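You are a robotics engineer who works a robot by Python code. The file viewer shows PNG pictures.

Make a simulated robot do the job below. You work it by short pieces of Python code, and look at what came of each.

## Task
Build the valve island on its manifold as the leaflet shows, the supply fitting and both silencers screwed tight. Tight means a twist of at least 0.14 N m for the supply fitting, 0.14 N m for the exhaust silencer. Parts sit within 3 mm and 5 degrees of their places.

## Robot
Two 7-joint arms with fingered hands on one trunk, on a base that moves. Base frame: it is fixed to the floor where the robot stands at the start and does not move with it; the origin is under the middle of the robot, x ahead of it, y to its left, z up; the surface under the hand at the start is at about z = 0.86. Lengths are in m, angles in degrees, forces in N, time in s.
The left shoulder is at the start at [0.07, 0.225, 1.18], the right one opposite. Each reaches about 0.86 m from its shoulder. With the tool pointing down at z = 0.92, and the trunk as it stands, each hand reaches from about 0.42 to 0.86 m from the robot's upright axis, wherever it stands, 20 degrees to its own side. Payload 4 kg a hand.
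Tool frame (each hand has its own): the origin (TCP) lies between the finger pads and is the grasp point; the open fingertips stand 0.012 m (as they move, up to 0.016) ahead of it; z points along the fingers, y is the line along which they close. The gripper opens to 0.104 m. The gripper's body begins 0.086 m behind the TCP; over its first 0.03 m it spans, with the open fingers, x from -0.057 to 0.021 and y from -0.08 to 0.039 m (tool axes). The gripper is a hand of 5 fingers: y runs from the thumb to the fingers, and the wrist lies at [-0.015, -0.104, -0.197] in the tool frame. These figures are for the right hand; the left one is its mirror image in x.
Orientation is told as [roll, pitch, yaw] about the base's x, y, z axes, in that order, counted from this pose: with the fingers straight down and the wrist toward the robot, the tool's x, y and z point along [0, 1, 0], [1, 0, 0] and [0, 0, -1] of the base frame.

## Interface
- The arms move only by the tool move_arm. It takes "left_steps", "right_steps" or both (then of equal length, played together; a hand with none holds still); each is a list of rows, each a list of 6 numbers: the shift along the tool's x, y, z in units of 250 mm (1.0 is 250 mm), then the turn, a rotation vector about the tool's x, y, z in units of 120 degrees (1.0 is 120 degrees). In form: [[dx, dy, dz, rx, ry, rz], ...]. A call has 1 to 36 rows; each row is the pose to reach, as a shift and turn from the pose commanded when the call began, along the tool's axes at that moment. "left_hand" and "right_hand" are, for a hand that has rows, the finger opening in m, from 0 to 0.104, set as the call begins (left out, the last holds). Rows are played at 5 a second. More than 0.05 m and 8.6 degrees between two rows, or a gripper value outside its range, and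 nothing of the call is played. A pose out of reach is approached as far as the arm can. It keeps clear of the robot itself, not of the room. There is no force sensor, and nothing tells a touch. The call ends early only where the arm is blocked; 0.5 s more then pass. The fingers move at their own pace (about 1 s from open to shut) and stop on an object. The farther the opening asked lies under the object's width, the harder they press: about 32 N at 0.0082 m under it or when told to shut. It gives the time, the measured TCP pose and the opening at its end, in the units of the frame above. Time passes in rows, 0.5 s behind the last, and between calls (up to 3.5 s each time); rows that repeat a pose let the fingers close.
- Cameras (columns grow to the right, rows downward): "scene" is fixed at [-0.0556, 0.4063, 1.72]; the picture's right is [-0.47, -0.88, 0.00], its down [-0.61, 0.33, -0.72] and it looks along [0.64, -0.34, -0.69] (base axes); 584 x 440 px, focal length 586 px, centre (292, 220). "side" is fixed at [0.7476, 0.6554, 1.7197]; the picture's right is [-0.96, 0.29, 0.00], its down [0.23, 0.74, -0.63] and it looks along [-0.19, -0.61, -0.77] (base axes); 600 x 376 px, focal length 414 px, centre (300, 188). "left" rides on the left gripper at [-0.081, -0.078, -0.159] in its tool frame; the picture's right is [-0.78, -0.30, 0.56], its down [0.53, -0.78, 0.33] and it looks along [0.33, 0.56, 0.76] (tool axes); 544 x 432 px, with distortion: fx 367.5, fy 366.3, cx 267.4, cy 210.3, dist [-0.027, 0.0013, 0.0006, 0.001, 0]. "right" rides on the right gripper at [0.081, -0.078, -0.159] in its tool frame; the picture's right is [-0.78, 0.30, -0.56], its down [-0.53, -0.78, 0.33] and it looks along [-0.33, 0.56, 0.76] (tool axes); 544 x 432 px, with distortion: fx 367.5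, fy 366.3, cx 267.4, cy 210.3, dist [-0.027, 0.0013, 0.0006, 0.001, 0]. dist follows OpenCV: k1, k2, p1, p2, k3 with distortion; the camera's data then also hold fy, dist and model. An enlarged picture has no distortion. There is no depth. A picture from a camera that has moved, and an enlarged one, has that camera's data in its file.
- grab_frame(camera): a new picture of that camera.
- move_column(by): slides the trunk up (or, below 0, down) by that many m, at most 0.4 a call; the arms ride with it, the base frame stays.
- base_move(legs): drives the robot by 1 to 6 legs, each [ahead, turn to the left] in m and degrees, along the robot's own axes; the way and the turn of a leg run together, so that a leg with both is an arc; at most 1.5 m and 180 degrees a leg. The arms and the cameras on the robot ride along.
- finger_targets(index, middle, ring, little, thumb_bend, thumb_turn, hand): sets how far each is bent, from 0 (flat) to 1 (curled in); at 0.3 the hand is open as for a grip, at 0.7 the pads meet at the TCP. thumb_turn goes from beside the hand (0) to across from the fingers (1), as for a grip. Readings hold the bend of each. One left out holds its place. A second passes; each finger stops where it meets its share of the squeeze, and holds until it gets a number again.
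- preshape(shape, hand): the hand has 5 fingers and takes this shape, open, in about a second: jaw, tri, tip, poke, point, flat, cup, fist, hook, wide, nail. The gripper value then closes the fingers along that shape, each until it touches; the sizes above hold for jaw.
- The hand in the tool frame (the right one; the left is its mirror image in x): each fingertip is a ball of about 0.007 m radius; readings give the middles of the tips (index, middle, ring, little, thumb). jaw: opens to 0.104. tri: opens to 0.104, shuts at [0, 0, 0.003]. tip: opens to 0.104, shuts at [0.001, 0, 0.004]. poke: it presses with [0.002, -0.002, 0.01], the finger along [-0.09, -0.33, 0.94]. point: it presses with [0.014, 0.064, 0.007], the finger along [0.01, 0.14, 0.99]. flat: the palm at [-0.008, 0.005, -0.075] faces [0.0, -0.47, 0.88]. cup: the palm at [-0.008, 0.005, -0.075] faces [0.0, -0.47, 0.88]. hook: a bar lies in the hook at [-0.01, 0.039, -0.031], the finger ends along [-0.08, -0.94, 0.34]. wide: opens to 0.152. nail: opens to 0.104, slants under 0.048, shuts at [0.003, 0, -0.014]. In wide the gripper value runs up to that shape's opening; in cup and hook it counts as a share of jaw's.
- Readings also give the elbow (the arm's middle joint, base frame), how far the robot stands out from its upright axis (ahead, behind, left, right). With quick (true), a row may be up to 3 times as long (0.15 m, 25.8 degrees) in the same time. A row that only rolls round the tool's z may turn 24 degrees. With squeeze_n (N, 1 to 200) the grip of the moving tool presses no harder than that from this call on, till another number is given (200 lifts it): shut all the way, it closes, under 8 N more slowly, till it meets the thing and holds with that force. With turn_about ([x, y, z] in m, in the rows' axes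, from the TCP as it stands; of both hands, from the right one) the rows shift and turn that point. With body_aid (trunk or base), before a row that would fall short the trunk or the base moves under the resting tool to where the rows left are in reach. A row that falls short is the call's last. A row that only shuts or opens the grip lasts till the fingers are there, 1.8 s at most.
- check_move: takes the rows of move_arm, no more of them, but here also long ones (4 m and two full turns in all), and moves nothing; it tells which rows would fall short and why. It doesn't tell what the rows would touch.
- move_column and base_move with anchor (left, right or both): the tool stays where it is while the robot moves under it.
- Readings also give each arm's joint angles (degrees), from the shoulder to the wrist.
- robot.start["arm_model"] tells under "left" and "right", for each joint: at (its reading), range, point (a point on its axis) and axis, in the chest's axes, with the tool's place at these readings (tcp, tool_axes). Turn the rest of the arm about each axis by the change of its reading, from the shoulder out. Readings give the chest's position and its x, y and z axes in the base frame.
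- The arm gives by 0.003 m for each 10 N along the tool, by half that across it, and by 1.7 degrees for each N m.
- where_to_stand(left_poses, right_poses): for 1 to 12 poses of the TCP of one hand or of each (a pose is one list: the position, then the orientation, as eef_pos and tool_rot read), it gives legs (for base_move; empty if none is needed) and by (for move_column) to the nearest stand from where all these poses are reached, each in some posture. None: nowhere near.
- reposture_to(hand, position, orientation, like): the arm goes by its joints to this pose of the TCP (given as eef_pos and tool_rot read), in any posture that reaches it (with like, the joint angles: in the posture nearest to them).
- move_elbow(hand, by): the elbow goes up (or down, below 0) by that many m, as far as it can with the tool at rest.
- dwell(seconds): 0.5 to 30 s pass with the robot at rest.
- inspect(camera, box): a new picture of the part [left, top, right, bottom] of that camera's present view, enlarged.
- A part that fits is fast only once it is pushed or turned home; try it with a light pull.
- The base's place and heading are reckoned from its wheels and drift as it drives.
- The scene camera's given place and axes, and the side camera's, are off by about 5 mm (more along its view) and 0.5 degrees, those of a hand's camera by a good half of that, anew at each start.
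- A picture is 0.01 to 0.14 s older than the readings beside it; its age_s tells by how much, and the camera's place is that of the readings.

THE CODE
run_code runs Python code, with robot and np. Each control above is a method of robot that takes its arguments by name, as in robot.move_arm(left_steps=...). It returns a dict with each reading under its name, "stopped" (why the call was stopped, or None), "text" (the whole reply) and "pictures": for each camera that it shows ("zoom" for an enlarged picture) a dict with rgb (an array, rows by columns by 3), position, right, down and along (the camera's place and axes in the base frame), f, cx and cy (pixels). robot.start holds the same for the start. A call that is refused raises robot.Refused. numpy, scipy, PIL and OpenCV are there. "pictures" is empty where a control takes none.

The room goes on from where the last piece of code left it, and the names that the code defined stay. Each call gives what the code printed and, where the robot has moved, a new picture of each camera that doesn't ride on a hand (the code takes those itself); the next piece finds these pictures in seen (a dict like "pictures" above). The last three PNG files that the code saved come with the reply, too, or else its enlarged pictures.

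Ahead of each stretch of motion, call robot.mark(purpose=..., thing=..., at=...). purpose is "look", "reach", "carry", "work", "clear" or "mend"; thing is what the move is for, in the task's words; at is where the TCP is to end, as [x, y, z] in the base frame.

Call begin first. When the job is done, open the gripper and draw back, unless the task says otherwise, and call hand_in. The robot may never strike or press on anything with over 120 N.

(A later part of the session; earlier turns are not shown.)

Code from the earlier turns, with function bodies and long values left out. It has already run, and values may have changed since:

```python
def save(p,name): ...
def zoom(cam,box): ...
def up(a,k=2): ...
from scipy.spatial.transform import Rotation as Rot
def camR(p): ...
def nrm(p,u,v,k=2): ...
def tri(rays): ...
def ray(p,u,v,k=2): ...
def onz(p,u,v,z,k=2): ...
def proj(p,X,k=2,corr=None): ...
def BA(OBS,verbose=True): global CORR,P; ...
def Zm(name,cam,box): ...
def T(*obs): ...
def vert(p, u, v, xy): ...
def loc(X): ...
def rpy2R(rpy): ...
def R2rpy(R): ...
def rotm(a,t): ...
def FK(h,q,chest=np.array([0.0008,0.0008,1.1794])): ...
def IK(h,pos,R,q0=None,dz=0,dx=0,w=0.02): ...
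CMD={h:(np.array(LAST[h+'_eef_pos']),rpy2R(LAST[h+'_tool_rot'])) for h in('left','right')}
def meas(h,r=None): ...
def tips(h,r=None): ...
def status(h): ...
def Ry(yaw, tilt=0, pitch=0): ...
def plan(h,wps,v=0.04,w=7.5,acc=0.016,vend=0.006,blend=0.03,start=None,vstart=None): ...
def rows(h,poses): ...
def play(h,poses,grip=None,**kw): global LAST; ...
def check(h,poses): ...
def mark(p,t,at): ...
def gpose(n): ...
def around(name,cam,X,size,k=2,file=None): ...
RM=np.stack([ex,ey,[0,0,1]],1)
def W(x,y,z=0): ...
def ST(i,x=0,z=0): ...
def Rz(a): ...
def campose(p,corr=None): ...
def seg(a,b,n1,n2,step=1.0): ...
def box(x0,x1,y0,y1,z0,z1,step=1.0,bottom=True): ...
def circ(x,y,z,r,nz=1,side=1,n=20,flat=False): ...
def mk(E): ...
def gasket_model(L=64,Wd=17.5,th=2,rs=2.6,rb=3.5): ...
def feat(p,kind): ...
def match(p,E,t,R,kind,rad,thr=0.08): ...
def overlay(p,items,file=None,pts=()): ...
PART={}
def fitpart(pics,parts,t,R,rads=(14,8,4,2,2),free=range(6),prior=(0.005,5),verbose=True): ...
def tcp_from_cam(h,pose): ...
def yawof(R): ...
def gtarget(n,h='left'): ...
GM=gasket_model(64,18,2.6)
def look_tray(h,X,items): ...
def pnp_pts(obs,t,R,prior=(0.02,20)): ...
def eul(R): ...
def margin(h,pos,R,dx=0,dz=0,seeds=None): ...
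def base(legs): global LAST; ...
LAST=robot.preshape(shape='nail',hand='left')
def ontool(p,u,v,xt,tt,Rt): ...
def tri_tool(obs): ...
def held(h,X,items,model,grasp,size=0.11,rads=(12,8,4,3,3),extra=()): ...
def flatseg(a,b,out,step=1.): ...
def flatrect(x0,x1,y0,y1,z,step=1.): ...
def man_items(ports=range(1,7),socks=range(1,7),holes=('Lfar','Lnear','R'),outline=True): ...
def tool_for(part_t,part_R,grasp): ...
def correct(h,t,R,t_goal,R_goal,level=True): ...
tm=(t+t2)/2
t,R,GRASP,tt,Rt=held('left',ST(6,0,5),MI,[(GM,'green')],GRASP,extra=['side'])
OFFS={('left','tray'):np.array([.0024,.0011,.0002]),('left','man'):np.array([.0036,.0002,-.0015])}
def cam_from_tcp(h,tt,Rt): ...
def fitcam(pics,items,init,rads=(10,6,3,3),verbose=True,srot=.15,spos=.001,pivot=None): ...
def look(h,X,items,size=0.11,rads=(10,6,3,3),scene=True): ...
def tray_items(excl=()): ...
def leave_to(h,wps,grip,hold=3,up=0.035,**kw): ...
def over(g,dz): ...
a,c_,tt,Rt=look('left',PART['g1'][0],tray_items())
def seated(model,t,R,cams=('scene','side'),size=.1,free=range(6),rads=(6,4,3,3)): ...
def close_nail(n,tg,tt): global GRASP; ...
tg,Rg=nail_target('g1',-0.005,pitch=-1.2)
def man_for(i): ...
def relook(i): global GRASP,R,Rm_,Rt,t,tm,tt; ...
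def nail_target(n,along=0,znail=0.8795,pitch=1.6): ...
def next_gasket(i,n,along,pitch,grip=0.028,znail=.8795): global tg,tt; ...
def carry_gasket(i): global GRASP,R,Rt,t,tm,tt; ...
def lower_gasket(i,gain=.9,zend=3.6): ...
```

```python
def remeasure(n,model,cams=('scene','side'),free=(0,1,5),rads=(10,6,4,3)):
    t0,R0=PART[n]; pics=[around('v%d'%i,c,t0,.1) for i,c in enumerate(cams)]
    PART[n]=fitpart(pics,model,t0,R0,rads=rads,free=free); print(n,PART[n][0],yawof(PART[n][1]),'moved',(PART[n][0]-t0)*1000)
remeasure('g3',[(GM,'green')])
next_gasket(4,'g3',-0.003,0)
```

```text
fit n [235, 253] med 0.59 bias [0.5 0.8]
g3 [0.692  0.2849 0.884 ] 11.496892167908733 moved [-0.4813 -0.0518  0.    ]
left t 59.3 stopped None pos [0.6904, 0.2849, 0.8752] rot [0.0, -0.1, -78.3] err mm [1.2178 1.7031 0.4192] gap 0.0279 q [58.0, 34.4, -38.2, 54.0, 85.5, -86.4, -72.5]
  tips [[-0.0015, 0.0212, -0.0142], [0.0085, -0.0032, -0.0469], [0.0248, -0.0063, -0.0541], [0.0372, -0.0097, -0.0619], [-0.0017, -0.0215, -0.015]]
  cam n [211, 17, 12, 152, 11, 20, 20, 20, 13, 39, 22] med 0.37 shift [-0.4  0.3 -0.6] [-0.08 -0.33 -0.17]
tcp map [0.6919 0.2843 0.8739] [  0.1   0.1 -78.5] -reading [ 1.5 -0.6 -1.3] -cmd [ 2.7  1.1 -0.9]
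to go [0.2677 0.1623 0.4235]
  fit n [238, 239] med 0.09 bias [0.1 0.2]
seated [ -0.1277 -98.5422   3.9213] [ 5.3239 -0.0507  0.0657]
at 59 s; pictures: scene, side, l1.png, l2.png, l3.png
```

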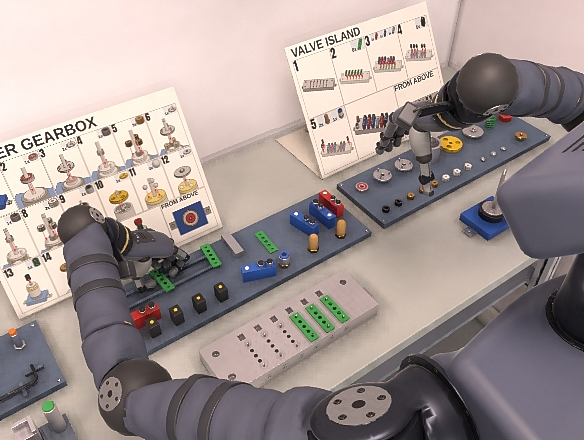

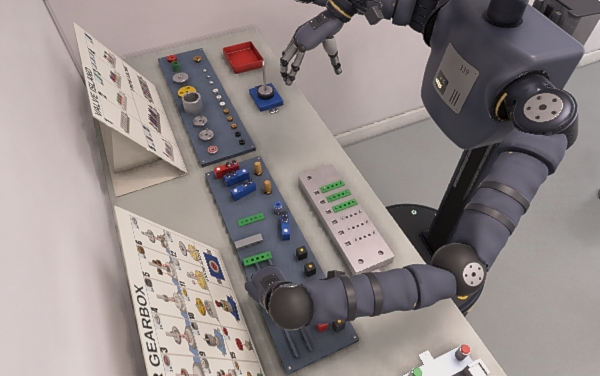

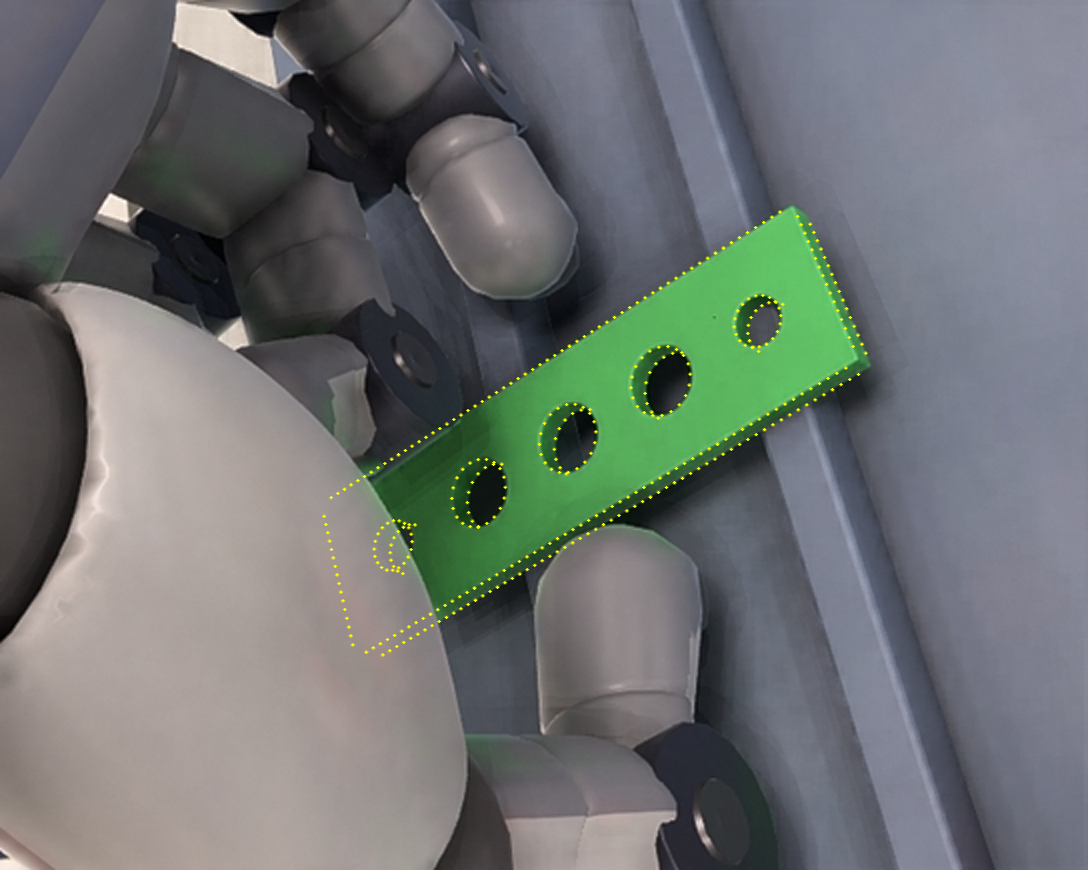

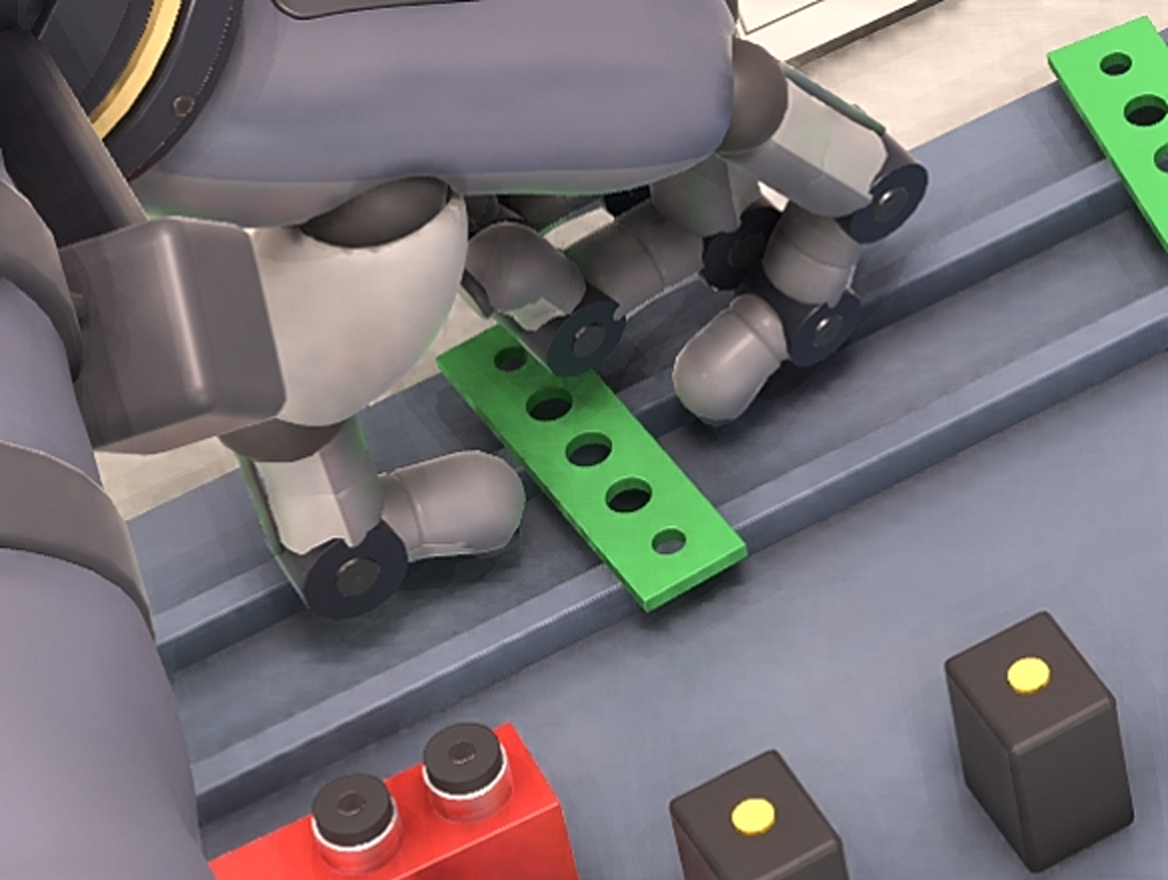

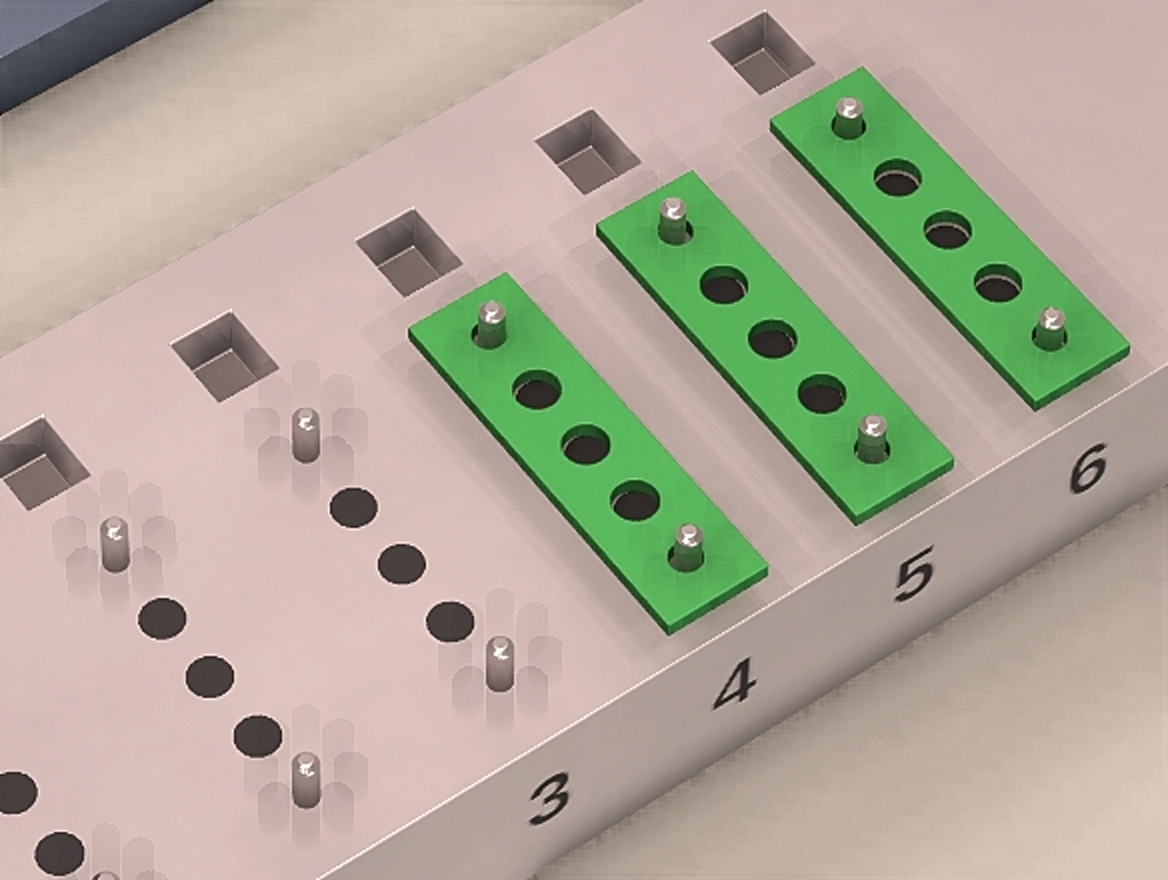

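```python
close_nail('g3',tg,tt)
ok=0.009<LAST['left_finger_gap']<0.016 and -0.0105<GRASP[0][2]<-0.0072
print(ok)
if ok: carry_gasket(3)
```

```text
left t 61.4 stopped None pos [0.6917, 0.2866, 0.8764] rot [0.0, -0.1, -78.3] err mm [2.2501 3.2408 1.1957] gap 0.0106 q [58.2, 34.3, -38.2, 53.7, 85.4, -86.5, -72.6]
  tips [[-0.0037, 0.0114, -0.0132], [0.0082, -0.0038, -0.0563], [0.0247, -0.0062, -0.0625], [0.0363, -0.0074, -0.0681], [-0.0028, -0.016, -0.0137]]
  cam n [17, 11, 11, 20, 20, 20, 43, 23] med 0.11 shift [-1.  -0.7 -0.4] [-0.06 -0.21 -0.1 ]
tcp map [0.6924 0.2851 0.875 ] [  0.    0.1 -78.4] -reading [ 0.7 -1.5 -1.4] -cmd [ 3.   1.7 -0.2]
  fit n [190, 206] med 0.46 bias [1.  0.5]
[0.6933 0.2859 0.8829] [ 2.0231 -0.139  11.046 ] in tool [ 0.9915 -0.6204 -7.8328]
True
left t 65.1 stopped None pos [0.46, 0.1382, 0.8977] rot [-3.0, -2.0, -81.7] err mm [1.1519 1.503  1.1359] gap 0.0105 q [33.7, 49.9, -38.2, 120.8, 84.3, -75.5, -29.5]
  tips [[-0.0037, 0.0114, -0.0132], [0.0088, -0.0035, -0.0572], [0.0247, -0.0046, -0.0644], [0.0356, -0.006, -0.0692], [-0.0028, -0.016, -0.0137]]
  cam n [26, 31, 83, 34, 11] med 0.23 shift [-0.6 -1.1  0.5] [-0.   -0.02 -0.07]
tcp map [0.4617 0.1364 0.8957] [ -3.2  -1.7 -81.8] -reading [ 1.7 -1.8 -2. ] -cmd [ 2.9 -0.3 -0.9]
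  fit n [182, 184, 108] med 0.43 bias [-0.4 -0.3 -0.7]
part [0.4621 0.138  0.9046] [-1.1454 -4.1028  8.1221] in tool [ 0.1545 -1.2597 -9.0388] change [-0.037  -0.0597  0.7612] [-1.3835  4.3476 -0.1924]
loc [-1.181   0.8191 14.6467] [-1.1454 -4.1028  0.6892]
  fit n [185, 106] med 0.25 bias [-0.4 -0.6]
fixed cams only [-1.3778  0.7828 14.8394] [-1.2211 -4.0096  0.5656]
at 65 s; pictures: scene, side, l1.png, l2.png, l3.png
```

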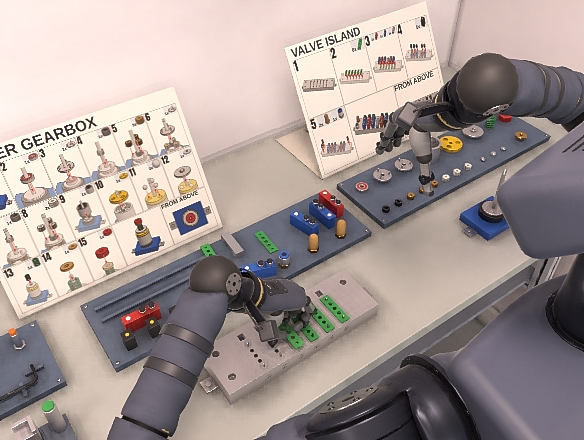

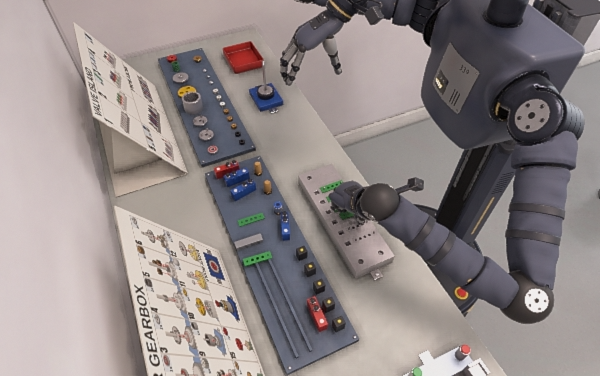

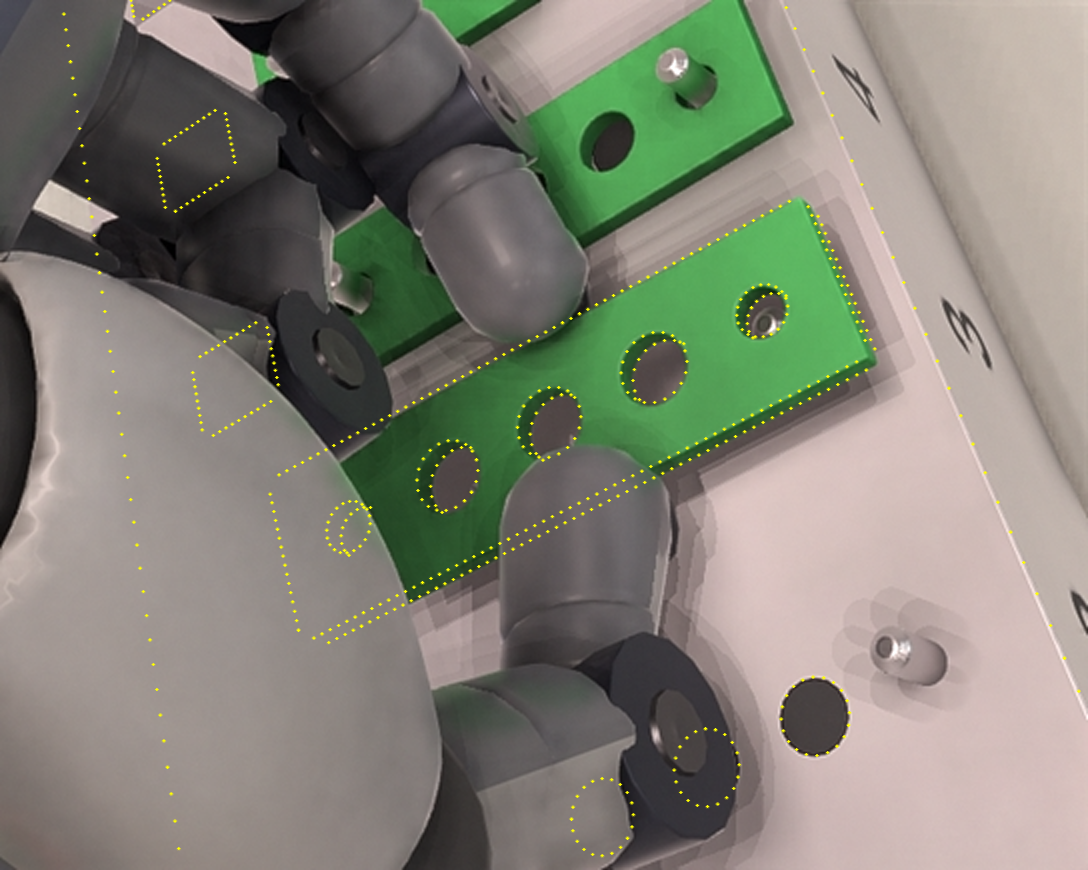

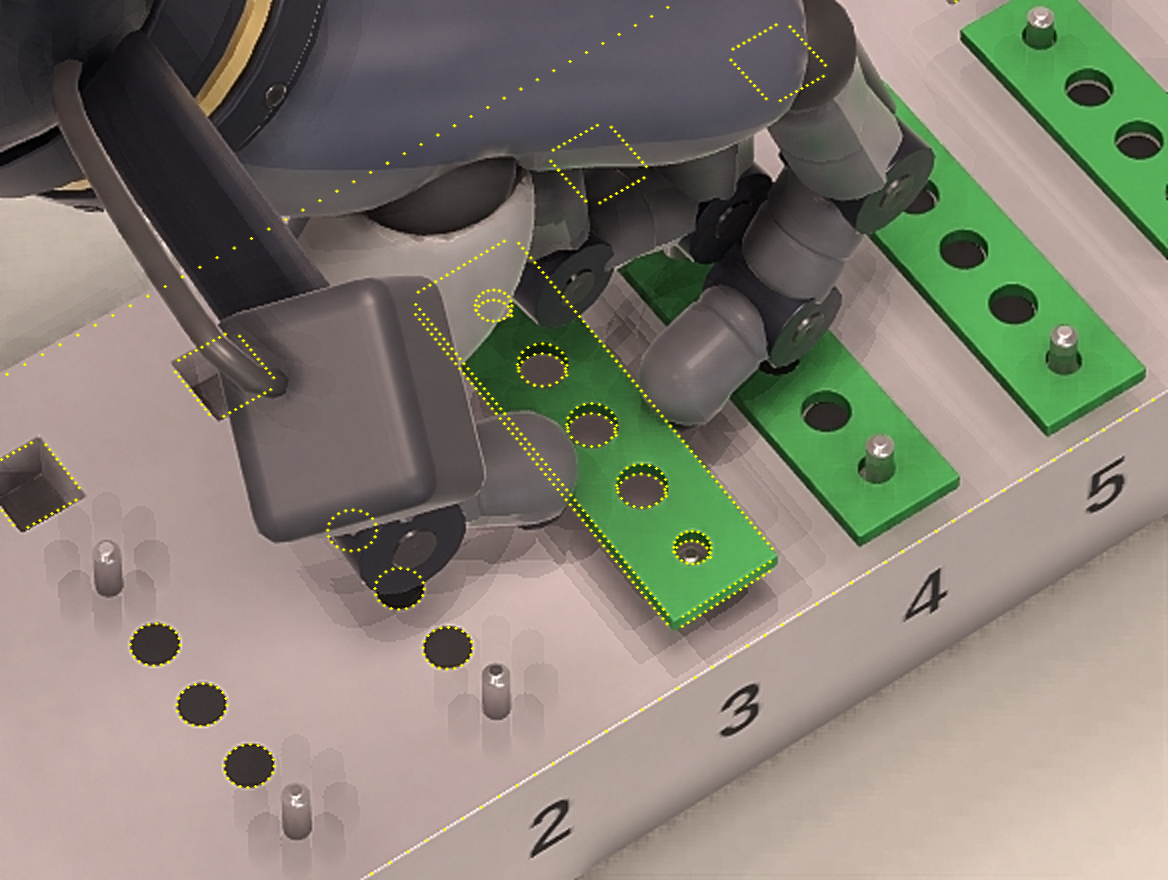

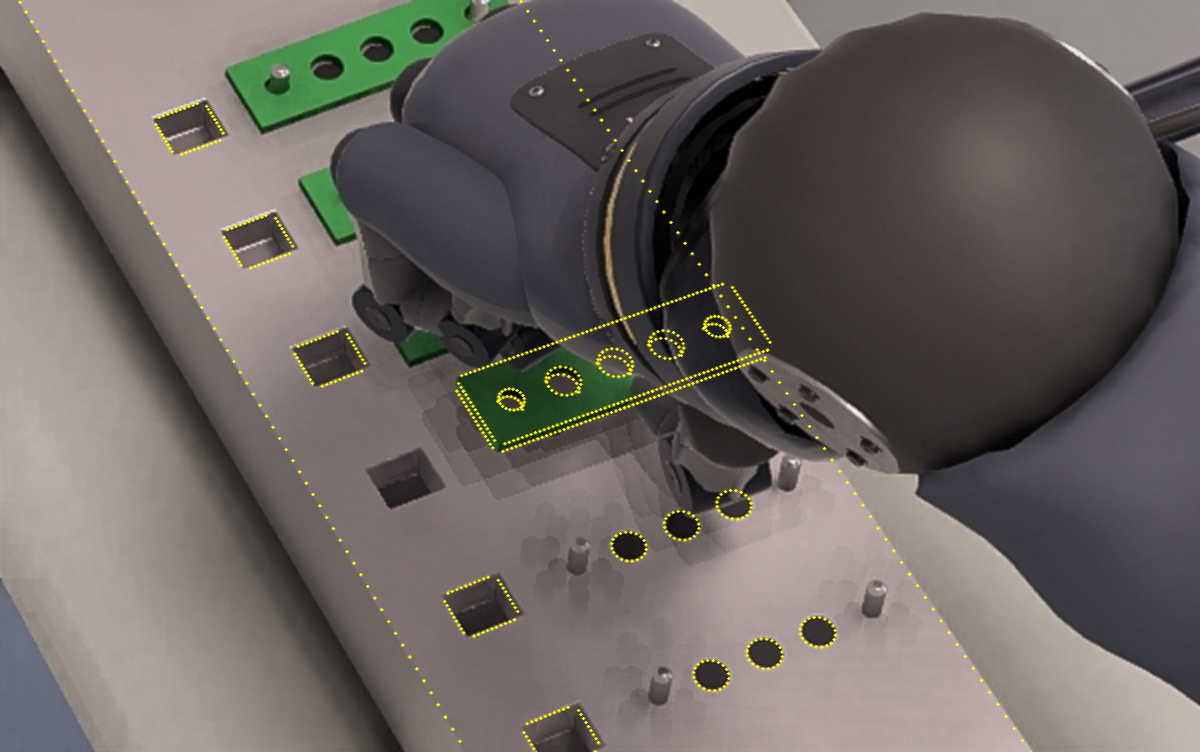

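```python
lower_gasket(3,gain=.9)
```

```text
left t 66.8 stopped None pos [0.4612, 0.1368, 0.8855] rot [-6.1, -1.9, -82.0] err mm [1.6499 0.7317 0.0323] gap 0.0106 q [33.9, 48.4, -39.2, 117.2, 86.1, -76.6, -31.1]
  tips [[-0.0037, 0.0114, -0.0132], [0.0088, -0.0035, -0.0572], [0.0247, -0.0046, -0.0644], [0.0356, -0.006, -0.0692], [-0.0028, -0.016, -0.0137]]
  cam n [22, 33, 76, 29] med 0.27 shift [ 0.1 -0.2  1.2] [ 0.08  0.07 -0.18]
tcp map [0.4634 0.1355 0.8843] [ -6.4  -1.5 -82.2] -reading [ 2.2 -1.3 -1.2] -cmd [ 3.9 -0.6 -1.2]
  fit n [170, 178, 77] med 0.49 bias [-0.6 -0.1 -0.5]
part [0.4639 0.1372 0.8941] [3.405  0.0649 8.0137] in tool [-0.3722 -1.3768 -9.8012] change [-0.5267 -0.117  -0.7624] [ 4.286  -0.9804 -0.9358]
loc [ 0.4944 -0.1471  4.0543] [3.405  0.0649 0.5808]
  fit n [179, 76] med 0.2 bias [-0.3 -0.5]
fixed cams only [ 0.4062 -0.088   4.3507] [ 1.3673 -0.0665  0.6134]
at 67 s; pictures: scene, side, l1.png, l2.png, l3.png
```

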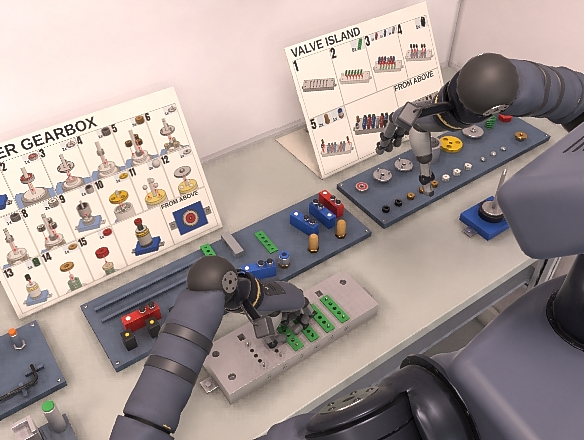

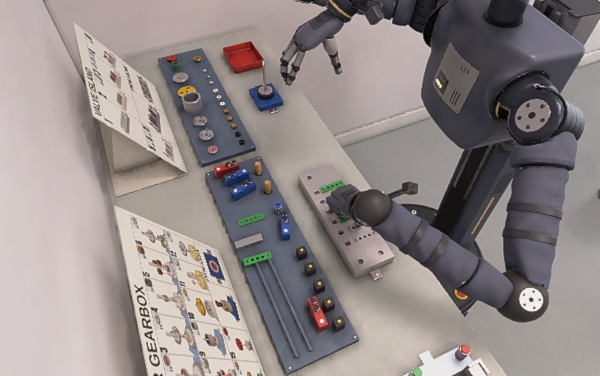

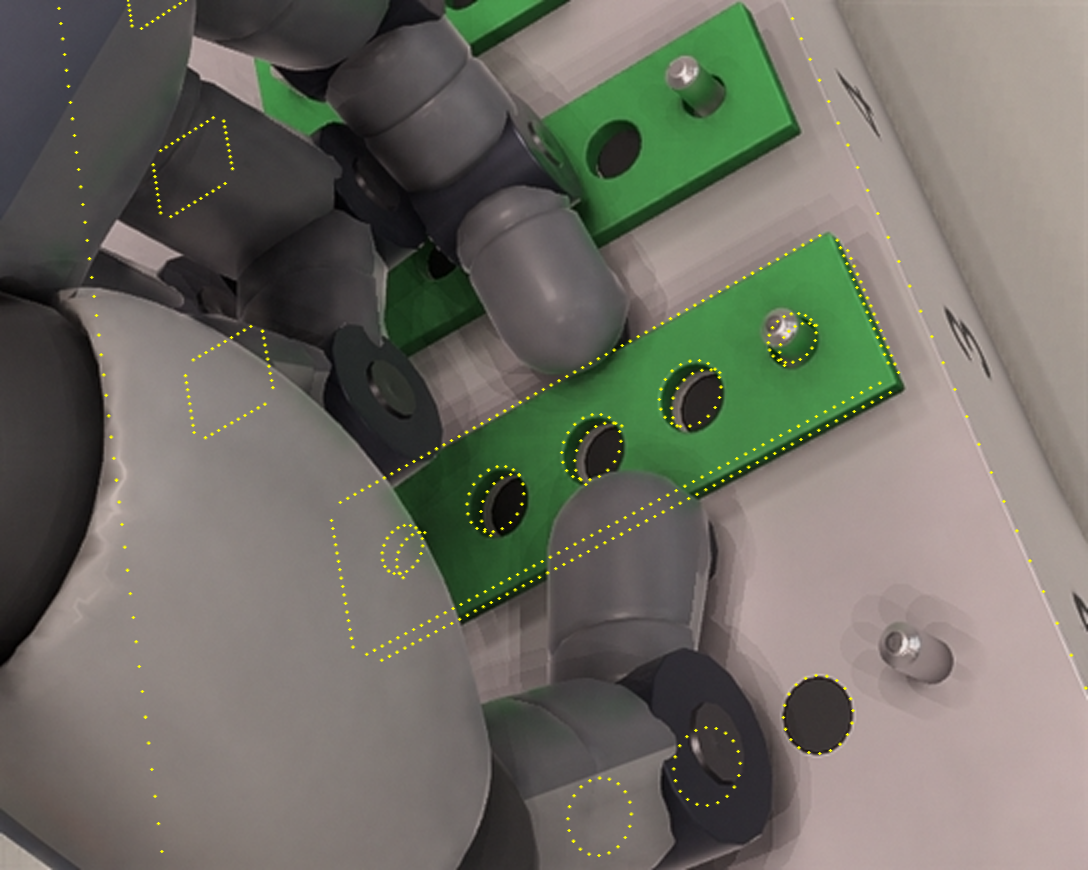

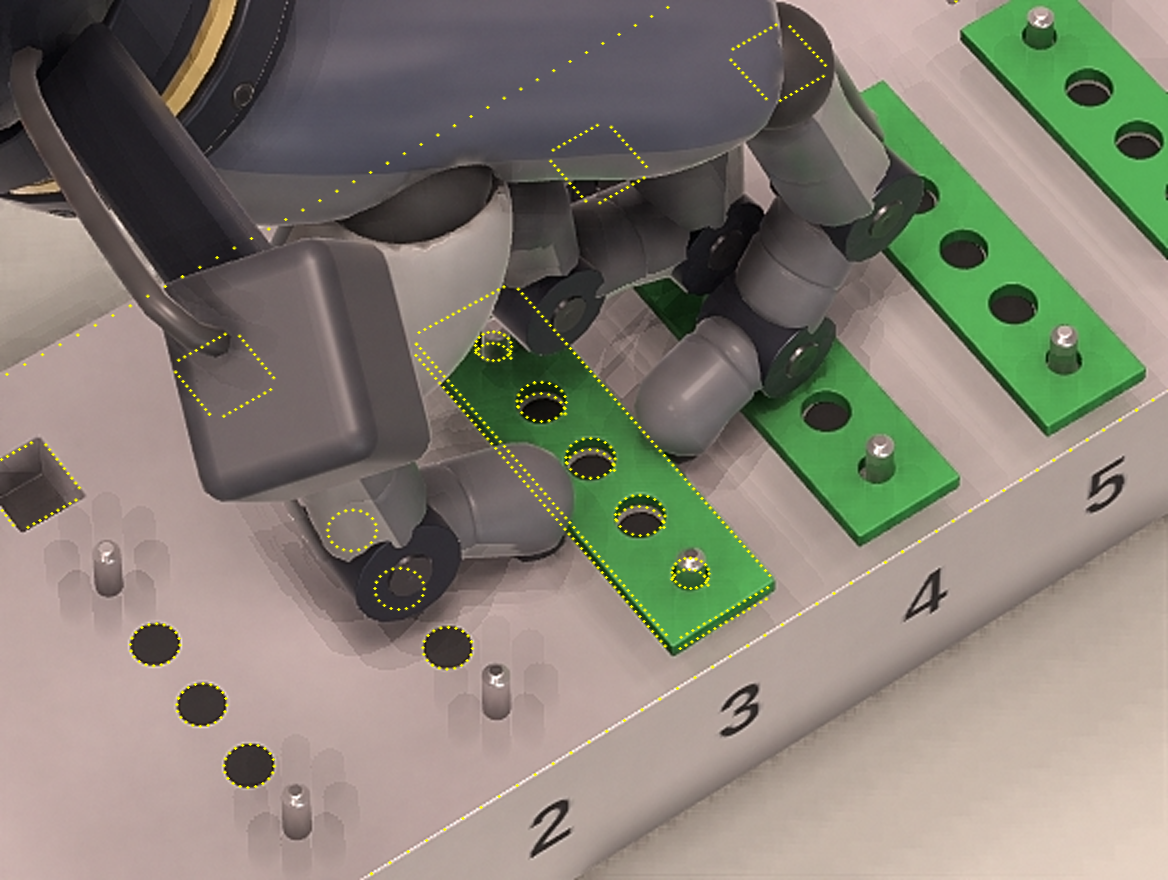

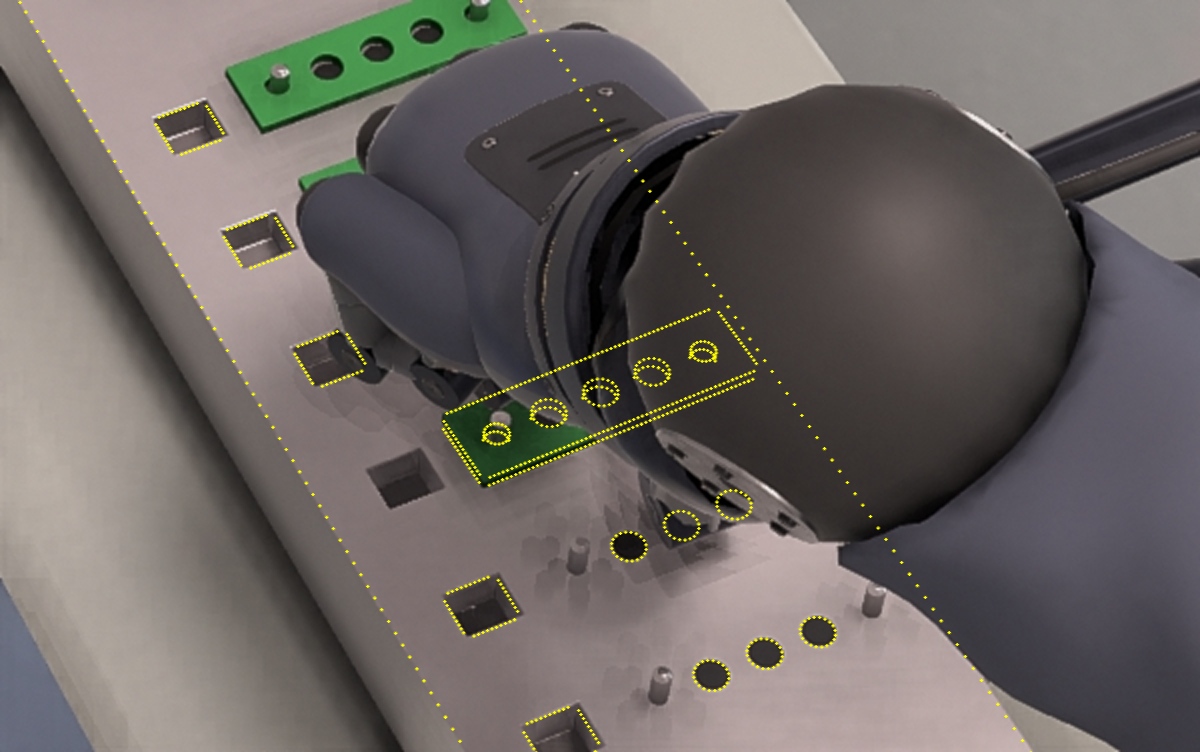

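```python
remeasure('g5',[(GM,'green')])
next_gasket(3,'g5',-0.006,-2,grip=0.025,znail=.8793)
```

```text
fit n [114, 250] med 0.46 bias [0.2 0.7]
g5 [0.7075 0.1809 0.8839] 1.8506592691845736 moved [-0.276   0.1072  0.    ]
left t 70.9 stopped None pos [0.7029, 0.1818, 0.8762] rot [0.0, -1.8, -87.9] err mm [1.2399 3.098  0.987 ] gap 0.0254 q [62.0, 23.5, -42.5, 49.2, 85.2, -86.3, -74.7]
  tips [[-0.0017, 0.02, -0.0136], [0.0074, -0.0028, -0.0471], [0.0251, -0.0066, -0.0552], [0.0364, -0.0086, -0.0619], [-0.0021, -0.0212, -0.0149]]
  cam n [202, 144, 20, 20, 13, 70] med 0.52 shift [ 0.7  0.5 -0.5] [-0.16 -0.28  0.07]
tcp map [0.705  0.1813 0.8747] [  0.   -1.7 -87.8] -reading [ 2.1 -0.5 -1.5] -cmd [ 3.4  2.6 -0.6]
to go [-0.4823 -1.1602 -0.5364]
  fit n [224, 235] med 0.1 bias [-0.1 -0.1]
seated [  0.2844 -66.2399   3.8964] [ 4.5213 -0.1933  0.6655]
at 71 s; pictures: scene, side, l1.png, l2.png, l3.png
```

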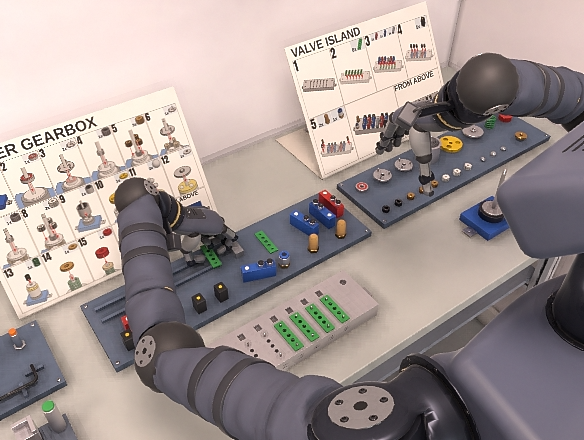

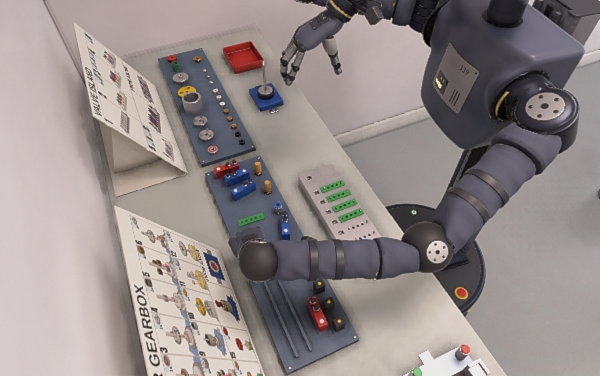

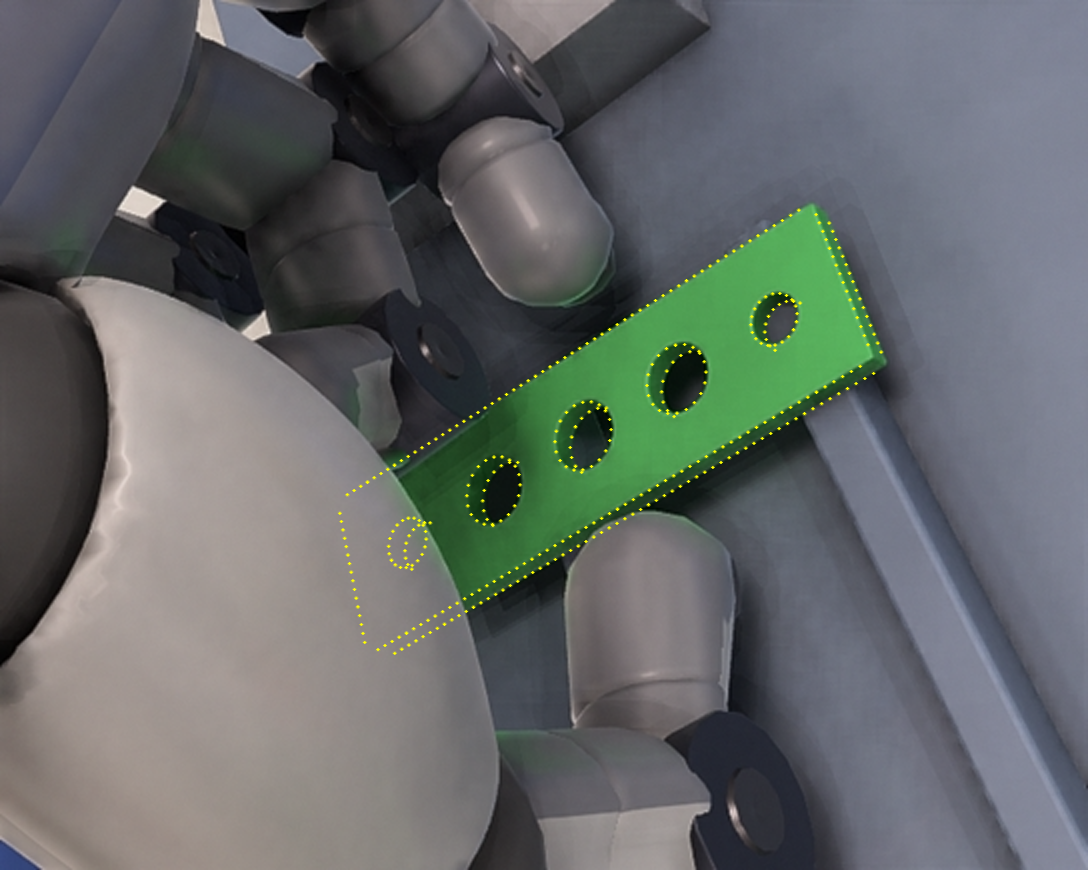

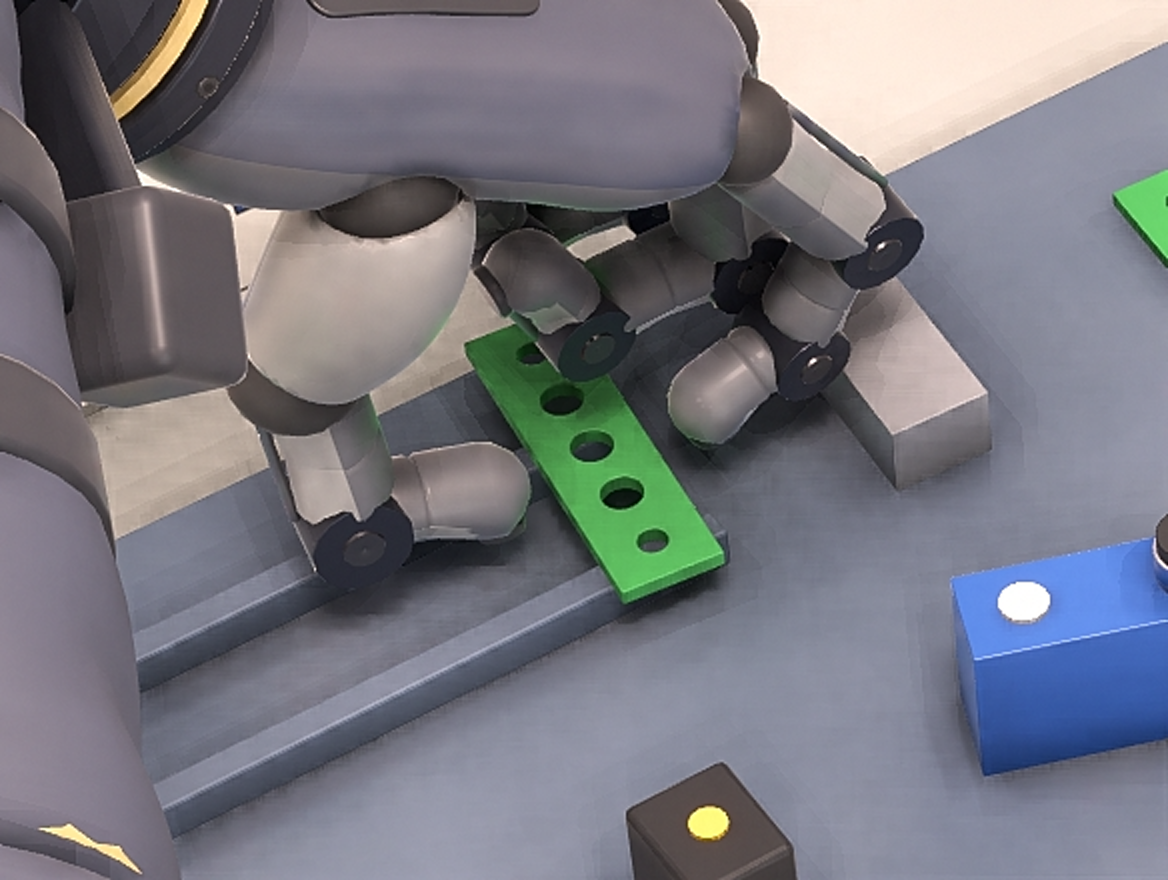

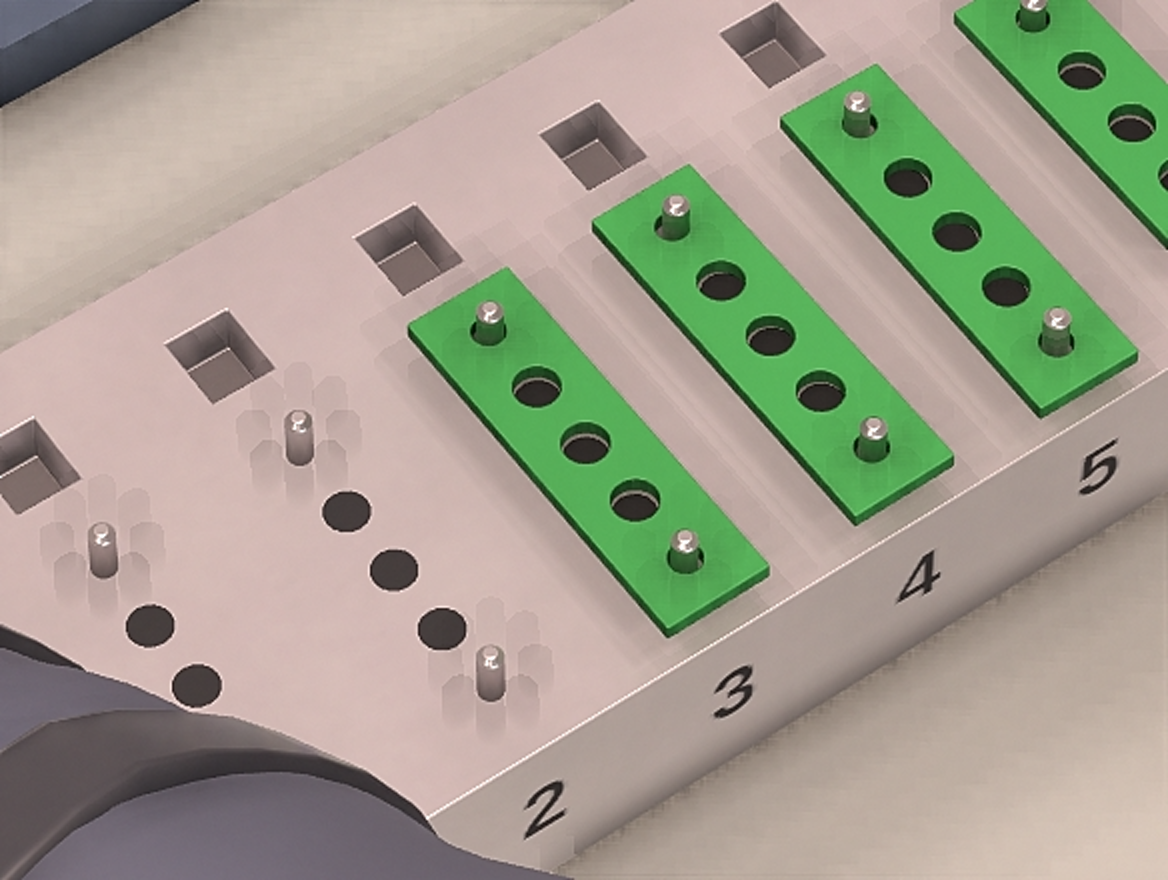

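```python
close_nail('g5',tg+[-.0005,.0006,0],tt)
ok=0.009<LAST['left_finger_gap']<0.016 and -0.0105<GRASP[0][2]<-0.0072
print(ok)
if ok: carry_gasket(2)
```

```text
left t 72.4 stopped None pos [0.7007, 0.1813, 0.8748] rot [0.1, -1.8, -87.9] err mm [0.0222 3.1582 0.1235] gap 0.012 q [61.6, 23.7, -42.4, 50.0, 85.2, -86.1, -74.3]
  tips [[-0.003, 0.0132, -0.0132], [0.0081, -0.0031, -0.0536], [0.0234, -0.0068, -0.0617], [0.0357, -0.0064, -0.0673], [-0.0027, -0.0155, -0.0152]]
  cam n [20, 20, 66] med 0.21 shift [ 1.1 -0.2  1. ] [-0.18 -0.08  0.11]
tcp map [0.7034 0.1802 0.8746] [ -0.1  -1.7 -87.8] -reading [ 2.7 -1.1 -0.2] -cmd [ 2.7  2.1 -0.1]
  fit n [172, 197] med 0.52 bias [1.3 0.6]
[0.7077 0.1804 0.8826] [ 1.7864 -0.2108  2.581 ] in tool [ 4.2813  0.1576 -7.9411]
True
left t 76.1 stopped None pos [0.4531, 0.1697, 0.8966] rot [-3.0, -3.4, -82.6] err mm [ 1.4185  1.2693 -0.0344] gap 0.0111 q [28.9, 55.2, -33.5, 120.5, 90.1, -73.9, -36.6]
  tips [[-0.004, 0.0126, -0.0129], [0.0081, -0.0035, -0.0558], [0.0254, -0.006, -0.0639], [0.0363, -0.0074, -0.0685], [-0.0027, -0.0155, -0.0152]]
  cam n [20, 28, 20, 35, 13] med 0.12 shift [ 0.7 -0.4 -0.8] [ 0.02  0.01 -0.17]
tcp map [0.456  0.1682 0.8938] [ -3.2  -3.  -82.8] -reading [ 2.9 -1.5 -2.8] -cmd [ 4.3 -0.3 -2.9]
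  fit n [169, 177, 86] med 0.46 bias [-0.2 -0.3 -1.3]
part [0.4596 0.1698 0.9034] [ 0.8945 -3.2568  6.8663] in tool [ 3.2494 -0.6823 -9.853 ] change [-0.2319  0.5177 -0.053 ] [0.5236 3.3624 0.8658]
loc [ 0.4579 -0.2444 13.3748] [ 0.8945 -3.2568 -0.5667]
  fit n [177, 87] med 0.28 bias [-0.4 -0.5]
fixed cams only [-0.1867  0.1141 14.6256] [ 0.3673 -3.363  -0.6473]
at 76 s; pictures: scene, side, l1.png, l2.png, l3.png
```

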